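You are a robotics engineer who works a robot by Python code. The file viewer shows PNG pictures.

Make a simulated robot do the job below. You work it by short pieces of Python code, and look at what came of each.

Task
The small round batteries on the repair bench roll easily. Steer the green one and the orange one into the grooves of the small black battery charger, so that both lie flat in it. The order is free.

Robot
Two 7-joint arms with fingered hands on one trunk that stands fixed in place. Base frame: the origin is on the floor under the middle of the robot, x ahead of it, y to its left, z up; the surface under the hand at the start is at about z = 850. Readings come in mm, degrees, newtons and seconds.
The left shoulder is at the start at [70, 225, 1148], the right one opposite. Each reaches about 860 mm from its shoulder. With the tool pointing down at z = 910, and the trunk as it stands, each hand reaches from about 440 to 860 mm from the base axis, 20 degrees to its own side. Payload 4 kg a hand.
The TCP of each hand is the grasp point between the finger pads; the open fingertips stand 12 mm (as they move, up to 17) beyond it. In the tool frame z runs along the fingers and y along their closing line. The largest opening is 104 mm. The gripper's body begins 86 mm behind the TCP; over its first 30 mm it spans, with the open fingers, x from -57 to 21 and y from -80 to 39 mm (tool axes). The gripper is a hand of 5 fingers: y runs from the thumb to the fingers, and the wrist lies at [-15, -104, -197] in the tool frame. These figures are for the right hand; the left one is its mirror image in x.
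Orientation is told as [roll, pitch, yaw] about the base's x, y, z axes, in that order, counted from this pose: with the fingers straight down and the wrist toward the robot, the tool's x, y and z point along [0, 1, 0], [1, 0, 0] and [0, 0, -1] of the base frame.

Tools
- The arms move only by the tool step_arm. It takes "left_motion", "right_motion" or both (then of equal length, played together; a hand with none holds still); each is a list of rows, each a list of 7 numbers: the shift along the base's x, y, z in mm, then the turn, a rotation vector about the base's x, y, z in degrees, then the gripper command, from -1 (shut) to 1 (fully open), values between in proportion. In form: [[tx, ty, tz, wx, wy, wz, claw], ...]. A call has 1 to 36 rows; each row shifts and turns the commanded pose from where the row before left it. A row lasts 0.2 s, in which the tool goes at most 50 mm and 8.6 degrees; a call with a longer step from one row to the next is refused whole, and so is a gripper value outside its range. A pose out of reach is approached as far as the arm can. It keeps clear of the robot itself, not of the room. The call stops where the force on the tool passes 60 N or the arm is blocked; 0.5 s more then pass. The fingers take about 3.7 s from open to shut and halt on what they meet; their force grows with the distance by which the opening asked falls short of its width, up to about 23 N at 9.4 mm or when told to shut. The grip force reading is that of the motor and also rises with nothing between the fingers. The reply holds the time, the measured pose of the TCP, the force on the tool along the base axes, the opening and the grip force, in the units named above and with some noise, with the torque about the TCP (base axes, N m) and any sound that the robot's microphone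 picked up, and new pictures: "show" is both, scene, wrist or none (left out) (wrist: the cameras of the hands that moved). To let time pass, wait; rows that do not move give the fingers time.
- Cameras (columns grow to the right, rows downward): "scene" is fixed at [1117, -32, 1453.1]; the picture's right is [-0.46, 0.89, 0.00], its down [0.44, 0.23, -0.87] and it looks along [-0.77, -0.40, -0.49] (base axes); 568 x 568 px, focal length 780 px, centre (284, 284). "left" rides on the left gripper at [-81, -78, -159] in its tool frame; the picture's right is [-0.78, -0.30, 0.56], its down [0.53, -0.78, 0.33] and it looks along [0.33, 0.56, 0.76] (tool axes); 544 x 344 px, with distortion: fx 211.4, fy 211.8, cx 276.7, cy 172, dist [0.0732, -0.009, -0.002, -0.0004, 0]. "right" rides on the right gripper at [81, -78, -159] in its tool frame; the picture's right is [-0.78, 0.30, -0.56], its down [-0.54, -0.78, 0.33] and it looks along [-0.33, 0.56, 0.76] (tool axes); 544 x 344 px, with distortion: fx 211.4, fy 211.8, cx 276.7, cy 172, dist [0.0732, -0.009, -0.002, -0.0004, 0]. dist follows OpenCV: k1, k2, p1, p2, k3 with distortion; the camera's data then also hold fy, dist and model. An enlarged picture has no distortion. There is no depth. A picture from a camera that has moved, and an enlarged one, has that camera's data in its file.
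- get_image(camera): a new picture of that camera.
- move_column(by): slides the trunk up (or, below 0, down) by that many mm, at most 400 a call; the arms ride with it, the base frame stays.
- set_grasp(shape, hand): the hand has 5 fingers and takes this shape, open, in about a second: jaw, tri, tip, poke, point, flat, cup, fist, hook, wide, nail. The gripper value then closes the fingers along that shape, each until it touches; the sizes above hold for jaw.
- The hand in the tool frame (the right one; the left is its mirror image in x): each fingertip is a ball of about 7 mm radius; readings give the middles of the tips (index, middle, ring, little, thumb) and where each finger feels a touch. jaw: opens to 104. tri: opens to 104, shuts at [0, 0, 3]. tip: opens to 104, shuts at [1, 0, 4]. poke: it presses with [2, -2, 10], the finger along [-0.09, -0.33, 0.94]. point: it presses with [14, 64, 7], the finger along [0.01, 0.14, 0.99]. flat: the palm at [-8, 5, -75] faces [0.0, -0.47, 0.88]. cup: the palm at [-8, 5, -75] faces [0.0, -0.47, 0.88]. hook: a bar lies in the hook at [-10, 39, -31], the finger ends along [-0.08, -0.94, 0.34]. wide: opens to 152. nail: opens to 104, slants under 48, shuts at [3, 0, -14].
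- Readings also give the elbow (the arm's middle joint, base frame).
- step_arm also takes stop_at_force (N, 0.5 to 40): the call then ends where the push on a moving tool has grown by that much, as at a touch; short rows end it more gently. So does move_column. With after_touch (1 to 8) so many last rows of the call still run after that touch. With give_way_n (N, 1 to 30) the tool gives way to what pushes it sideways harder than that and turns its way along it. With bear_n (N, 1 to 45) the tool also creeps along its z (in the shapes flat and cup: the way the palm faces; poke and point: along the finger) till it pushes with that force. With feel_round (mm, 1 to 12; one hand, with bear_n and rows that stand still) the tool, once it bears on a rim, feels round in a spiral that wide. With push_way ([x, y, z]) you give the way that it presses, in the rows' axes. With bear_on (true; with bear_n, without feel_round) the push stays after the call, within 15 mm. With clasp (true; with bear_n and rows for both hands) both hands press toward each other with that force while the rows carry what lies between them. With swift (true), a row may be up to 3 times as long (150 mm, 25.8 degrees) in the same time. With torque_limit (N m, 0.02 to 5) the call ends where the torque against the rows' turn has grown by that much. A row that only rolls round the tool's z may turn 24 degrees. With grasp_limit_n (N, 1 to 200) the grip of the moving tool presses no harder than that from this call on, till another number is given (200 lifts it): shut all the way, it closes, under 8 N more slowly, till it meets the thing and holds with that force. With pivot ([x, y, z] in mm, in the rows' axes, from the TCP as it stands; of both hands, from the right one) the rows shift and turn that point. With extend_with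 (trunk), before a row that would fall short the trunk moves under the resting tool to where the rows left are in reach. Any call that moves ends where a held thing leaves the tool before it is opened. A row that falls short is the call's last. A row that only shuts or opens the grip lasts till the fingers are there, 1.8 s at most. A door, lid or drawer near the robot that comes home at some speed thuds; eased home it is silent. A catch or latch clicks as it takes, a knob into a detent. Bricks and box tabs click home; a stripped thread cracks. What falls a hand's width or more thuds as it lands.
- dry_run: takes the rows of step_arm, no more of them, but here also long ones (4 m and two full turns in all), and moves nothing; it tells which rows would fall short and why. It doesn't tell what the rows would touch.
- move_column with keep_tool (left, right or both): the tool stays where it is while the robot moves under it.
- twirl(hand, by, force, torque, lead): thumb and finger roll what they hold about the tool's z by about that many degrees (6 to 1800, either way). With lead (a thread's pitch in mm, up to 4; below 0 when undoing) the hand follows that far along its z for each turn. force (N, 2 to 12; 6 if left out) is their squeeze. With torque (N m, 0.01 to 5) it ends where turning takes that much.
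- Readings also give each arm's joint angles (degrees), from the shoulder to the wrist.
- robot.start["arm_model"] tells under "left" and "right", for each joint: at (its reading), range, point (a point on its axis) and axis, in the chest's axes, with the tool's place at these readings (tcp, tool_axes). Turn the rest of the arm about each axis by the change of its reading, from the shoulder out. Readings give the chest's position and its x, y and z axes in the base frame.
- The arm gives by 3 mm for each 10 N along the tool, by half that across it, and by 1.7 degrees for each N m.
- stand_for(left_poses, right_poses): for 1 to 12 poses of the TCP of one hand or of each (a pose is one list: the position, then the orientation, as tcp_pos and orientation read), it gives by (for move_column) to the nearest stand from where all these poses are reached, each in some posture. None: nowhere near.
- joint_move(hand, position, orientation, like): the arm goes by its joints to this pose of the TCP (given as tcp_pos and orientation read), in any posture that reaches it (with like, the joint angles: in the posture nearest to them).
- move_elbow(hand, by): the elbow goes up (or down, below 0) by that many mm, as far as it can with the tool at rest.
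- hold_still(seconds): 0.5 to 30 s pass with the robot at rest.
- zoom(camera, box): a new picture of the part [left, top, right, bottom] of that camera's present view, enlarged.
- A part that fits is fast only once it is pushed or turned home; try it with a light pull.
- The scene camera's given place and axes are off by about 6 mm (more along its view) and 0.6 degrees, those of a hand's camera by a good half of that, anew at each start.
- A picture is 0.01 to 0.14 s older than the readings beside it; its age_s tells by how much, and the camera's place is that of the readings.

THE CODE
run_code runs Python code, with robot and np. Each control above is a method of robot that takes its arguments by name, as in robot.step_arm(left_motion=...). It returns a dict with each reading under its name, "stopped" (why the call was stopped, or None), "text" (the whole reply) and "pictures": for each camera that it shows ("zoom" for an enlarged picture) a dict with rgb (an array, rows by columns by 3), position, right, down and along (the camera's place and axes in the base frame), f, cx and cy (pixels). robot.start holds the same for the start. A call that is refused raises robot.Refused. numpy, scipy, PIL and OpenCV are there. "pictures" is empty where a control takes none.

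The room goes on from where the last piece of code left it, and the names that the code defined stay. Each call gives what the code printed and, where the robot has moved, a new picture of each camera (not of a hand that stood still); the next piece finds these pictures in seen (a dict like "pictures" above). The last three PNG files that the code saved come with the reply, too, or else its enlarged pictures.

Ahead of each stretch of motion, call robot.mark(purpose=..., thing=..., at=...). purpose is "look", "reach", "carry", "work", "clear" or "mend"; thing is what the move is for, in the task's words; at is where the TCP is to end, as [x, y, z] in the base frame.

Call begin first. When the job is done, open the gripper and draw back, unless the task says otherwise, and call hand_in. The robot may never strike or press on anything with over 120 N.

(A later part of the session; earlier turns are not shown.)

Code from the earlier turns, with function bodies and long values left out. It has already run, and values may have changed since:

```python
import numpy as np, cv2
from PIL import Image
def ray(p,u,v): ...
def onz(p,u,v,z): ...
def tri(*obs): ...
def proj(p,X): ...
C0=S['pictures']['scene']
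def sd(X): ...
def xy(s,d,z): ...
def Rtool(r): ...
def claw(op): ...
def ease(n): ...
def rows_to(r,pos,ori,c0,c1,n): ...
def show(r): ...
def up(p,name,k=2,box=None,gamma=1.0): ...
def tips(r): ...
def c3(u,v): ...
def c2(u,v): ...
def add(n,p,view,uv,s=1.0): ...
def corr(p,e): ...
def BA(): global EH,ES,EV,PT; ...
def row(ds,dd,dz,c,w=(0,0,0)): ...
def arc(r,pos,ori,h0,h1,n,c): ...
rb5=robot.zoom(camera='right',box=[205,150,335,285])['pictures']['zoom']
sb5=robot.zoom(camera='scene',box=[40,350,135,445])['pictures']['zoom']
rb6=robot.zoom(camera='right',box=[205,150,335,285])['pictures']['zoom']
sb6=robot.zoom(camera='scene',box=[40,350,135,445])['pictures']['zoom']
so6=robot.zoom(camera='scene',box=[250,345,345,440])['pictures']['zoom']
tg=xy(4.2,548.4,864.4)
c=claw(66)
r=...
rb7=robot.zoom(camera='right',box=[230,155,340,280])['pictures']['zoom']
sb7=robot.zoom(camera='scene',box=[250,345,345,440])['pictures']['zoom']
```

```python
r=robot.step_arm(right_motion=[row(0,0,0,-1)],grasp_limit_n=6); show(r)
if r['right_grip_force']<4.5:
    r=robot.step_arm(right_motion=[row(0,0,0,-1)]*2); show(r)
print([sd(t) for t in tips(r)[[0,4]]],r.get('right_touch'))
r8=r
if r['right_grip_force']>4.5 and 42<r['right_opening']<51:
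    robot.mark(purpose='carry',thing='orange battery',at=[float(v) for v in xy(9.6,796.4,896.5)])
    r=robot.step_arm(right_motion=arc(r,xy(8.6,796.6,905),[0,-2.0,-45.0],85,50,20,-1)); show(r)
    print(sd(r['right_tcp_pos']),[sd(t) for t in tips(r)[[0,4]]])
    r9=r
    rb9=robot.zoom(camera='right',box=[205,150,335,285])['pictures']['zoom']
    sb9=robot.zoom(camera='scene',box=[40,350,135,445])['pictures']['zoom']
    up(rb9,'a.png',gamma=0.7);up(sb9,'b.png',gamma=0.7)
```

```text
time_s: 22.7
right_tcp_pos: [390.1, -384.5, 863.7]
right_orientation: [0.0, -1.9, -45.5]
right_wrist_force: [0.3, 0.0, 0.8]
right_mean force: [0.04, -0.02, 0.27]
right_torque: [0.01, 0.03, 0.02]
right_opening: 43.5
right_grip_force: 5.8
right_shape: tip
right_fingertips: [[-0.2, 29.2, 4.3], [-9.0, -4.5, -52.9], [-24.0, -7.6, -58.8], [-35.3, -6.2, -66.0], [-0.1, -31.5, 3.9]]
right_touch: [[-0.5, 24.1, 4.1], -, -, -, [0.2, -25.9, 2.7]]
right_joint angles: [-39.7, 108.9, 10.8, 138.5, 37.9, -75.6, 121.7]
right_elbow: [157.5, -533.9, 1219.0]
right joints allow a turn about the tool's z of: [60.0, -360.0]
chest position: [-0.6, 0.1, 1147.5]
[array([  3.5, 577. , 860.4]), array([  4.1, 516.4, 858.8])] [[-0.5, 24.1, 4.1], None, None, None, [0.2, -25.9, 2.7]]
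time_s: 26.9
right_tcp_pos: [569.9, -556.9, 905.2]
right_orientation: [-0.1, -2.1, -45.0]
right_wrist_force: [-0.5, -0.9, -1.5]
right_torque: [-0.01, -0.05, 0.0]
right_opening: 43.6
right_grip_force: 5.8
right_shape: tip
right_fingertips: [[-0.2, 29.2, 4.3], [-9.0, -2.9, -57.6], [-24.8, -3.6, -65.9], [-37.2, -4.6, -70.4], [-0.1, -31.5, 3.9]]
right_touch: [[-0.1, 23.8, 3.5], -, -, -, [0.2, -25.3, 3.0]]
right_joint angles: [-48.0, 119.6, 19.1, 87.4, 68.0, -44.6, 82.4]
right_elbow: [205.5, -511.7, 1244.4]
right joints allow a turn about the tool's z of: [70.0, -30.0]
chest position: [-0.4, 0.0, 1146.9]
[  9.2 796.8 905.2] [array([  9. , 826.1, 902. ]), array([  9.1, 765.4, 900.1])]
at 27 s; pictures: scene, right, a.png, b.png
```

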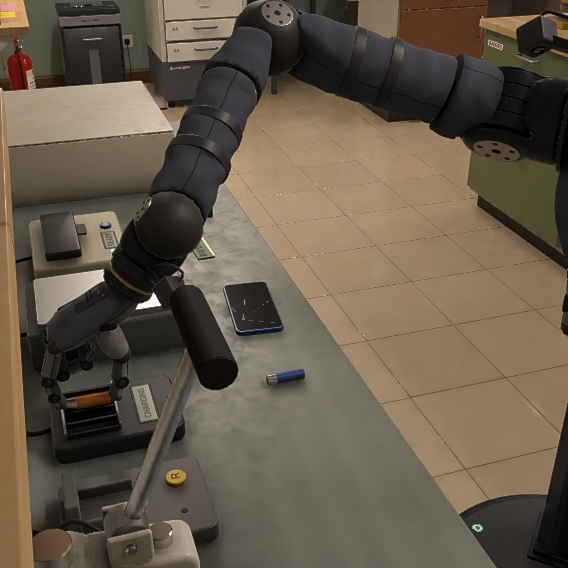

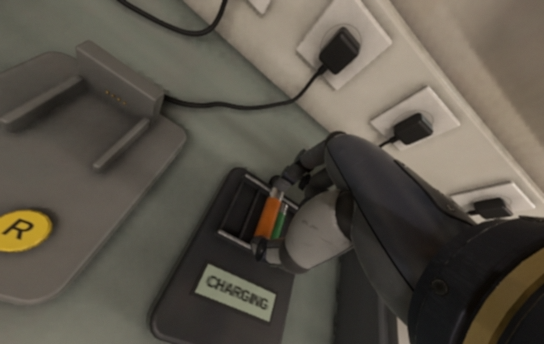

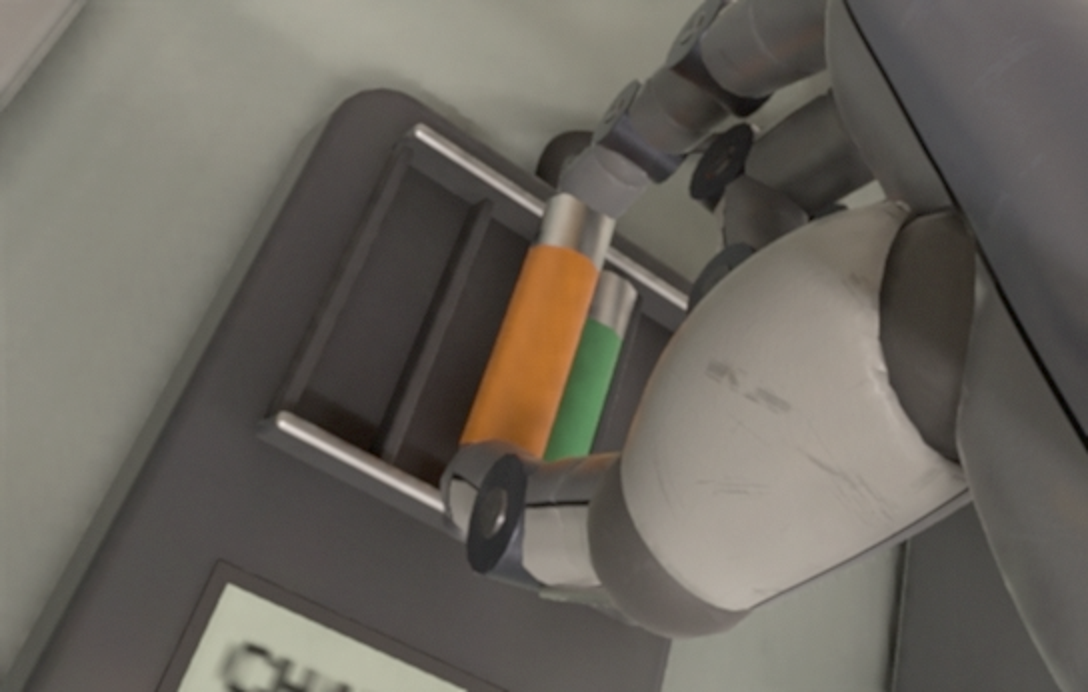

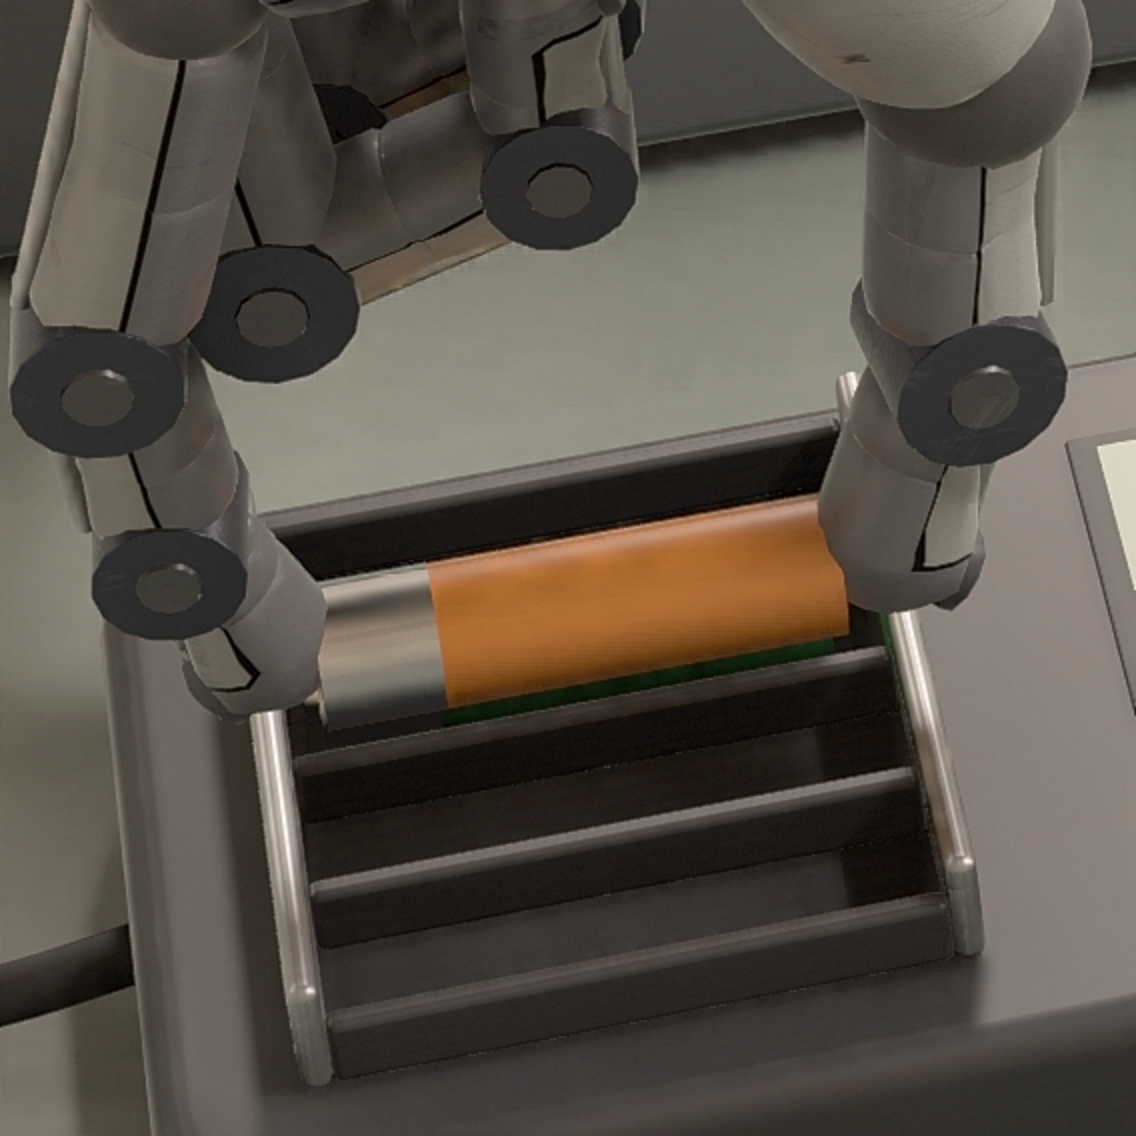

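```python
robot.mark(purpose='carry',thing='orange battery',at=[float(v) for v in xy(9.2,796.6,896.5)])
r=robot.step_arm(right_motion=[row(-0.1,0,-3,-1),row(-0.1,0,-3,-1),row(0,0,-1.6,-1),row(0,0,-0.8,-1),row(0,0,-0.6,-1),row(0,0,-0.5,-1),row(0,0,-0.4,-1)],stop_at_force=2); show(r)
q=sd(r['right_tcp_pos']);print(q,[sd(t) for t in tips(r)[[0,4]]])
if abs(q[0]-9.4)<2 and abs(q[1]-796.3)<1.8 and q[2]<898:
    robot.mark(purpose='clear',thing='orange battery',at=[float(v) for v in np.array(r['right_tcp_pos'])+[0,0,0.6]])
    r=robot.step_arm(right_motion=[row(0,0,0.6,claw(66)),row(0,0,0,claw(66)),row(0,0,0,claw(66))]); show(r)
rbA=robot.zoom(camera='right',box=[205,150,335,285])['pictures']['zoom']
sbA=robot.zoom(camera='scene',box=[40,350,135,445])['pictures']['zoom']
up(rbA,'a.png',gamma=0.7);up(sbA,'b.png',gamma=0.7)
```

```text
time_s: 28.8
right_tcp_pos: [569.2, -557.5, 896.8]
right_orientation: [-0.2, -2.0, -45.0]
right_wrist_force: [0.0, 0.6, 1.3]
right_torque: [0.02, 0.03, 0.01]
right_opening: 43.0
right_grip_force: 6.0
right_shape: tip
right_fingertips: [[-0.2, 29.2, 4.3], [-9.0, -2.9, -57.6], [-24.8, -3.6, -65.9], [-37.2, -4.6, -70.4], [-1.2, -31.7, 2.8]]
right_touch: [[0.2, 24.3, 4.0], -, -, -, [-0.1, -26.0, 4.6]]
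right_joint angles: [-49.5, 119.8, 19.3, 87.1, 67.2, -43.8, 83.6]
right_elbow: [210.1, -506.8, 1243.6]
right joints allow a turn about the tool's z of: [70.0, -30.0]
chest position: [-0.7, 0.2, 1146.9]
stopped in row 7 (right hand): the force on the tool changed by as much as was asked; the commanded pose now lies on the row's line, as far along as the tool got
[  8.3 796.7 896.8] [array([  8.1, 826. , 893.5]), array([  7.1, 765.1, 892.9])]
time_s: 30.5
right_tcp_pos: [571.0, -557.8, 897.8]
right_orientation: [-0.2, -2.1, -45.0]
right_wrist_force: [0.5, -0.5, -0.4]
right_mean force: [0.07, 0.18, -0.29]
right_torque: [0.01, 0.0, -0.01]
right_opening: 68.9
right_grip_force: 0.1
right_shape: tip
right_fingertips: [[0.4, 39.7, 3.6], [-9.5, -3.4, -47.3], [-24.9, -7.4, -55.9], [-36.8, -7.9, -61.2], [-0.3, -40.9, 2.9]]
right_joint angles: [-49.3, 119.8, 19.3, 87.2, 67.1, -43.9, 83.6]
right_elbow: [210.1, -506.8, 1243.6]
right joints allow a turn about the tool's z of: [70.0, -30.0]
chest position: [-0.5, 0.0, 1146.9]
at 31 s; pictures: scene, right, a.png, b.png
```

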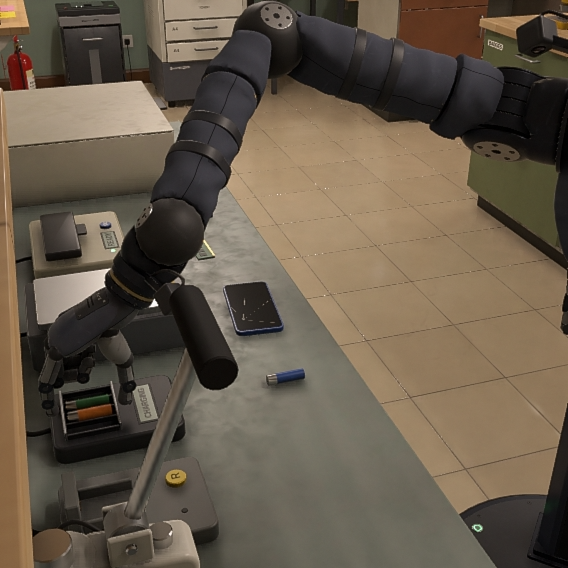

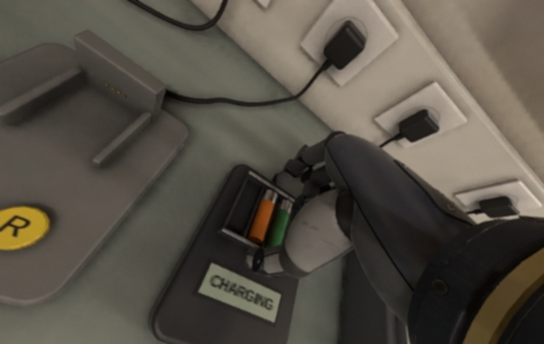

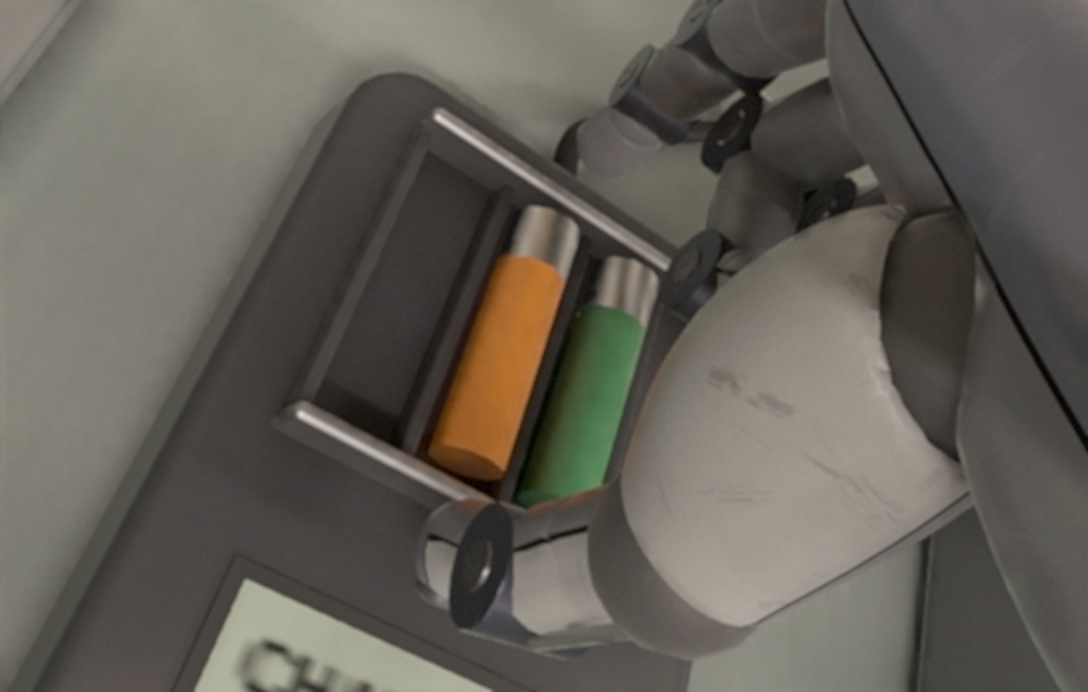

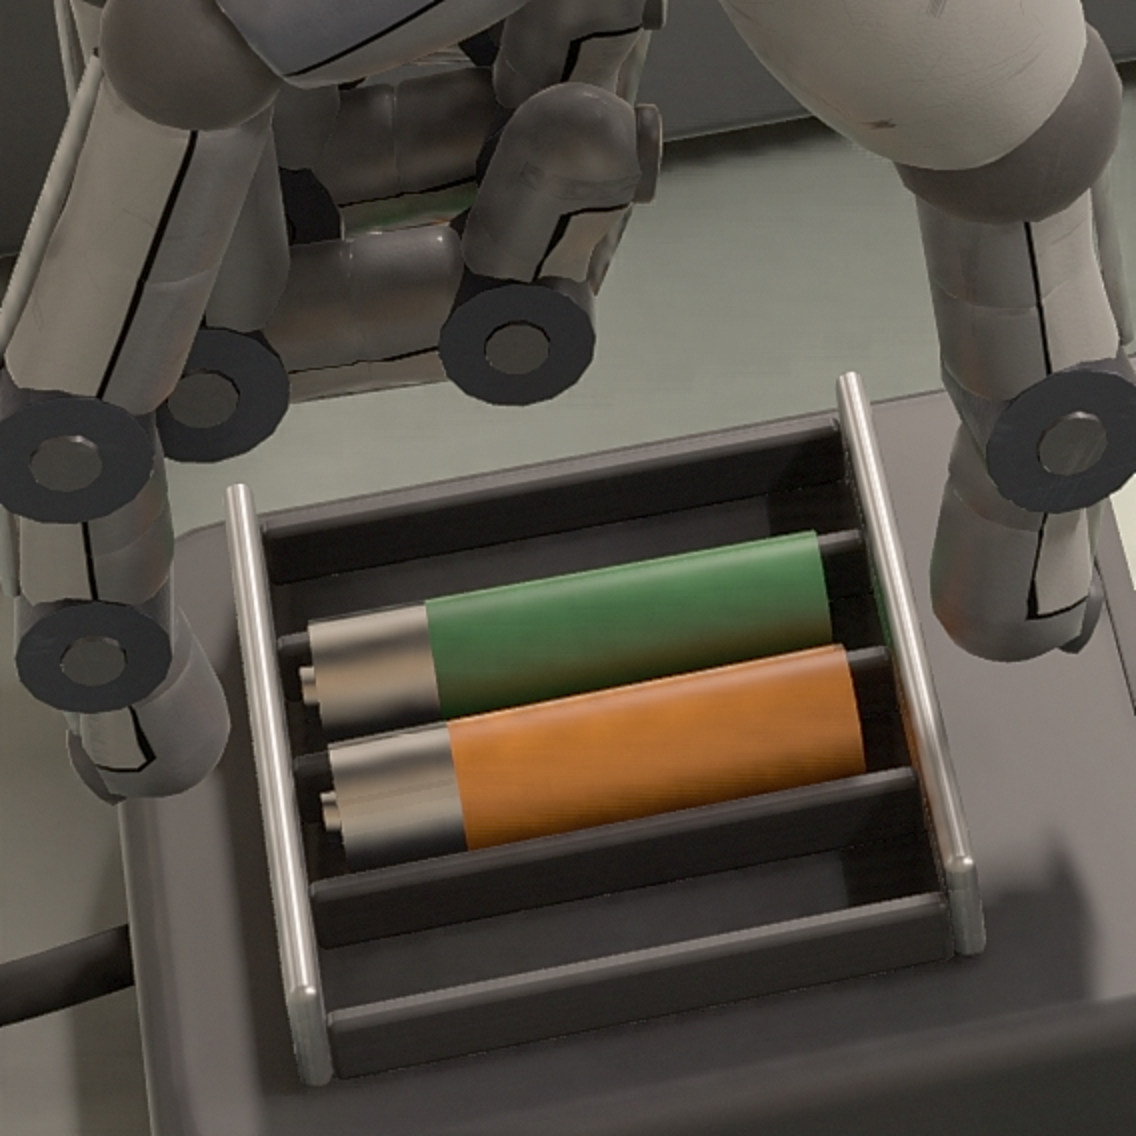

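```python
tg=xy(5,700,1030)
robot.mark(purpose='clear',thing='battery charger',at=[float(v) for v in tg])
r=robot.step_arm(right_motion=arc(r,tg,[0,-2,-45],60,-20,9,1.0)); show(r)
sbB=robot.zoom(camera='scene',box=[35,340,195,500])['pictures']['zoom']
up(sbB,'a.png',gamma=0.7)
Image.fromarray(np.hstack([C0['rgb'],robot.get_image(camera='scene')['pictures']['scene']['rgb']])).save('b.png')
```

```text
time_s: 32.6
right_tcp_pos: [498.6, -492.3, 1030.2]
right_orientation: [0.1, -1.7, -45.0]
right_wrist_force: [-0.1, -0.4, 0.0]
right_torque: [-0.02, 0.02, 0.02]
right_opening: 96.5
right_grip_force: 0.0
right_shape: tip
right_fingertips: [[0.6, 57.0, 3.0], [-9.5, -3.4, -47.3], [-24.9, -7.4, -55.9], [-36.8, -7.9, -61.2], [0.1, -59.8, 1.2]]
right_joint angles: [-14.0, 112.0, 12.8, 109.8, 71.1, -69.4, 78.7]
right_elbow: [121.3, -525.5, 1267.1]
right joints allow a turn about the tool's z of: [140.0, -200.0]
chest position: [-0.4, 0.1, 1146.9]
at 33 s; pictures: scene, right, a.png, b.png
```

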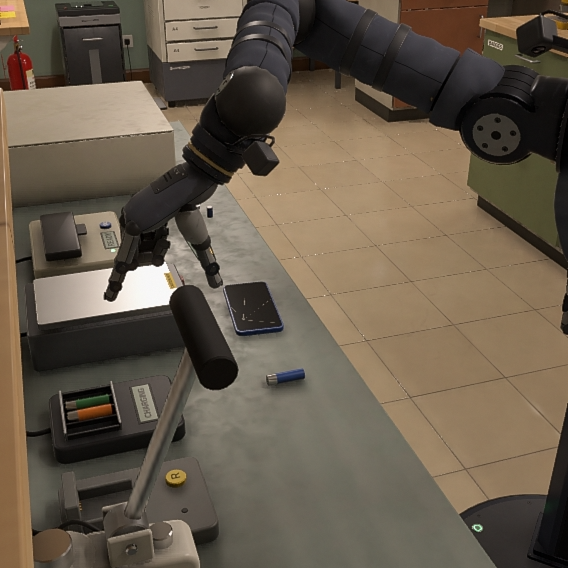

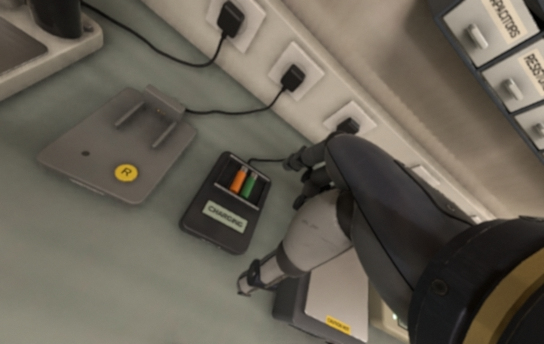

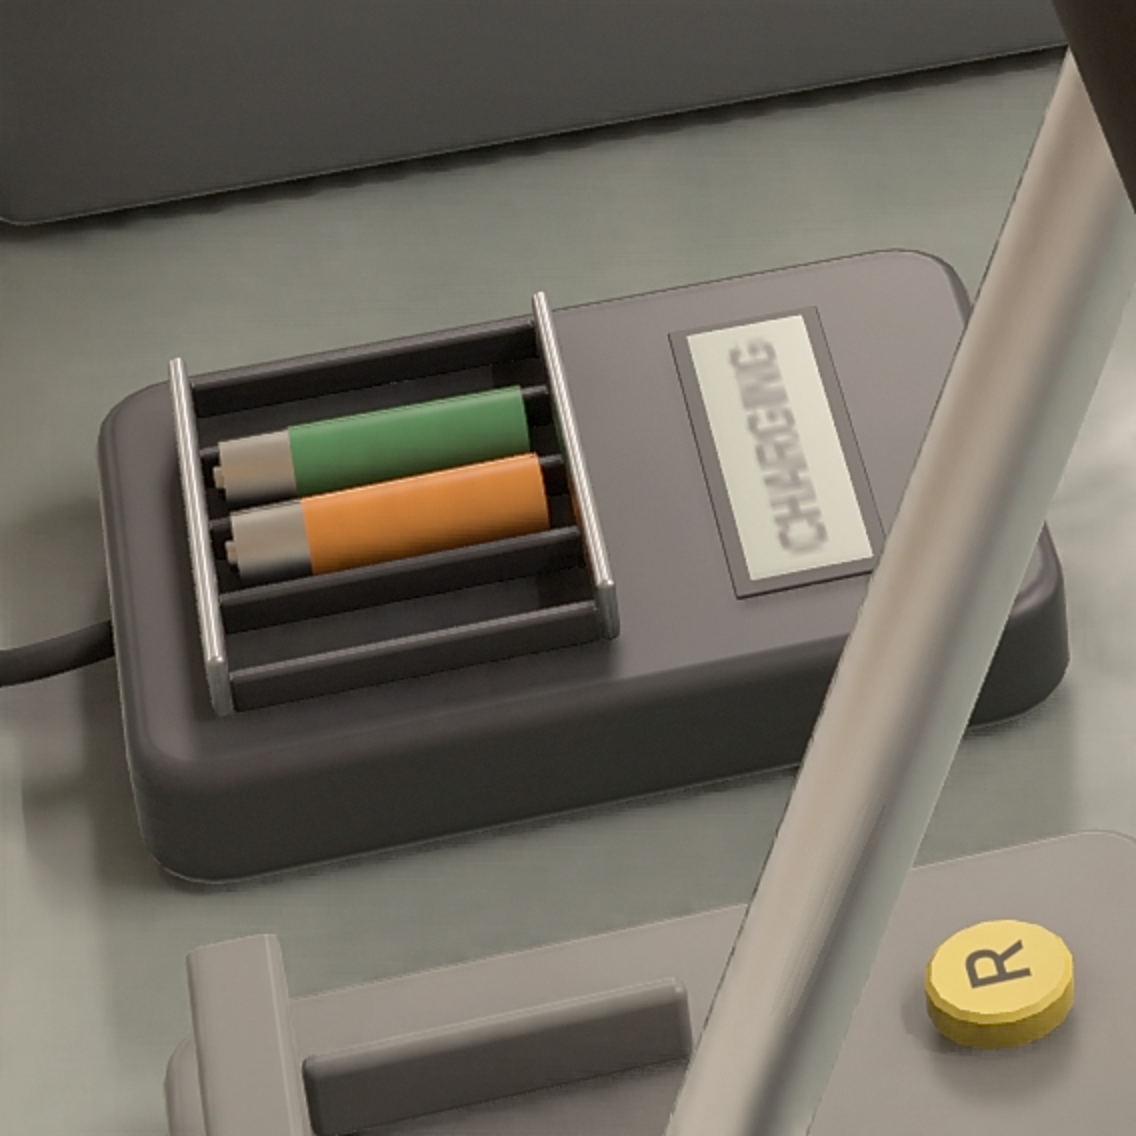

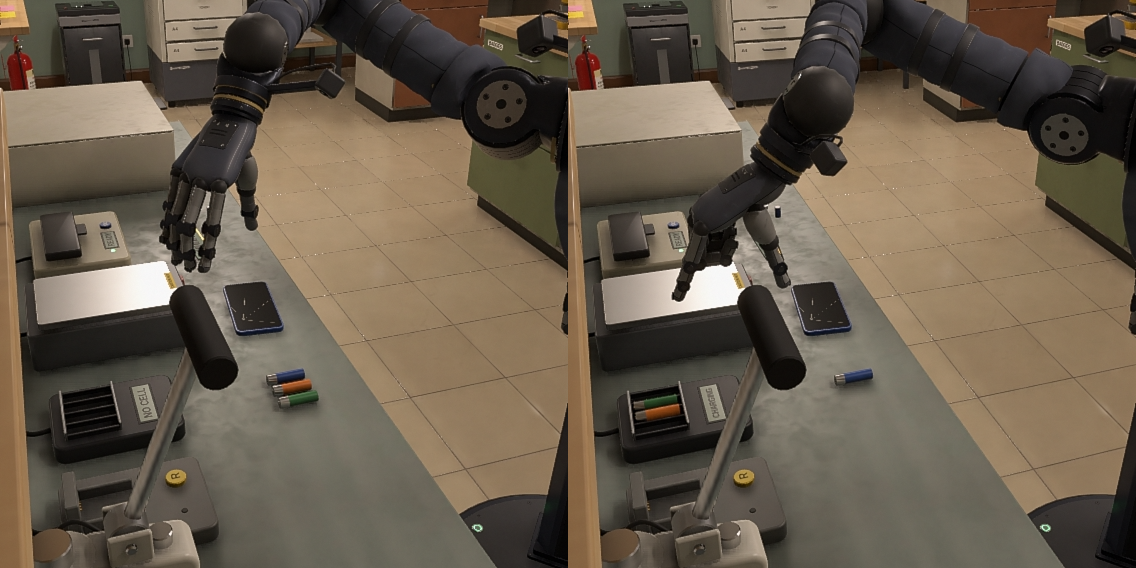

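Request:
hand_in()

```text
Handed in.
```

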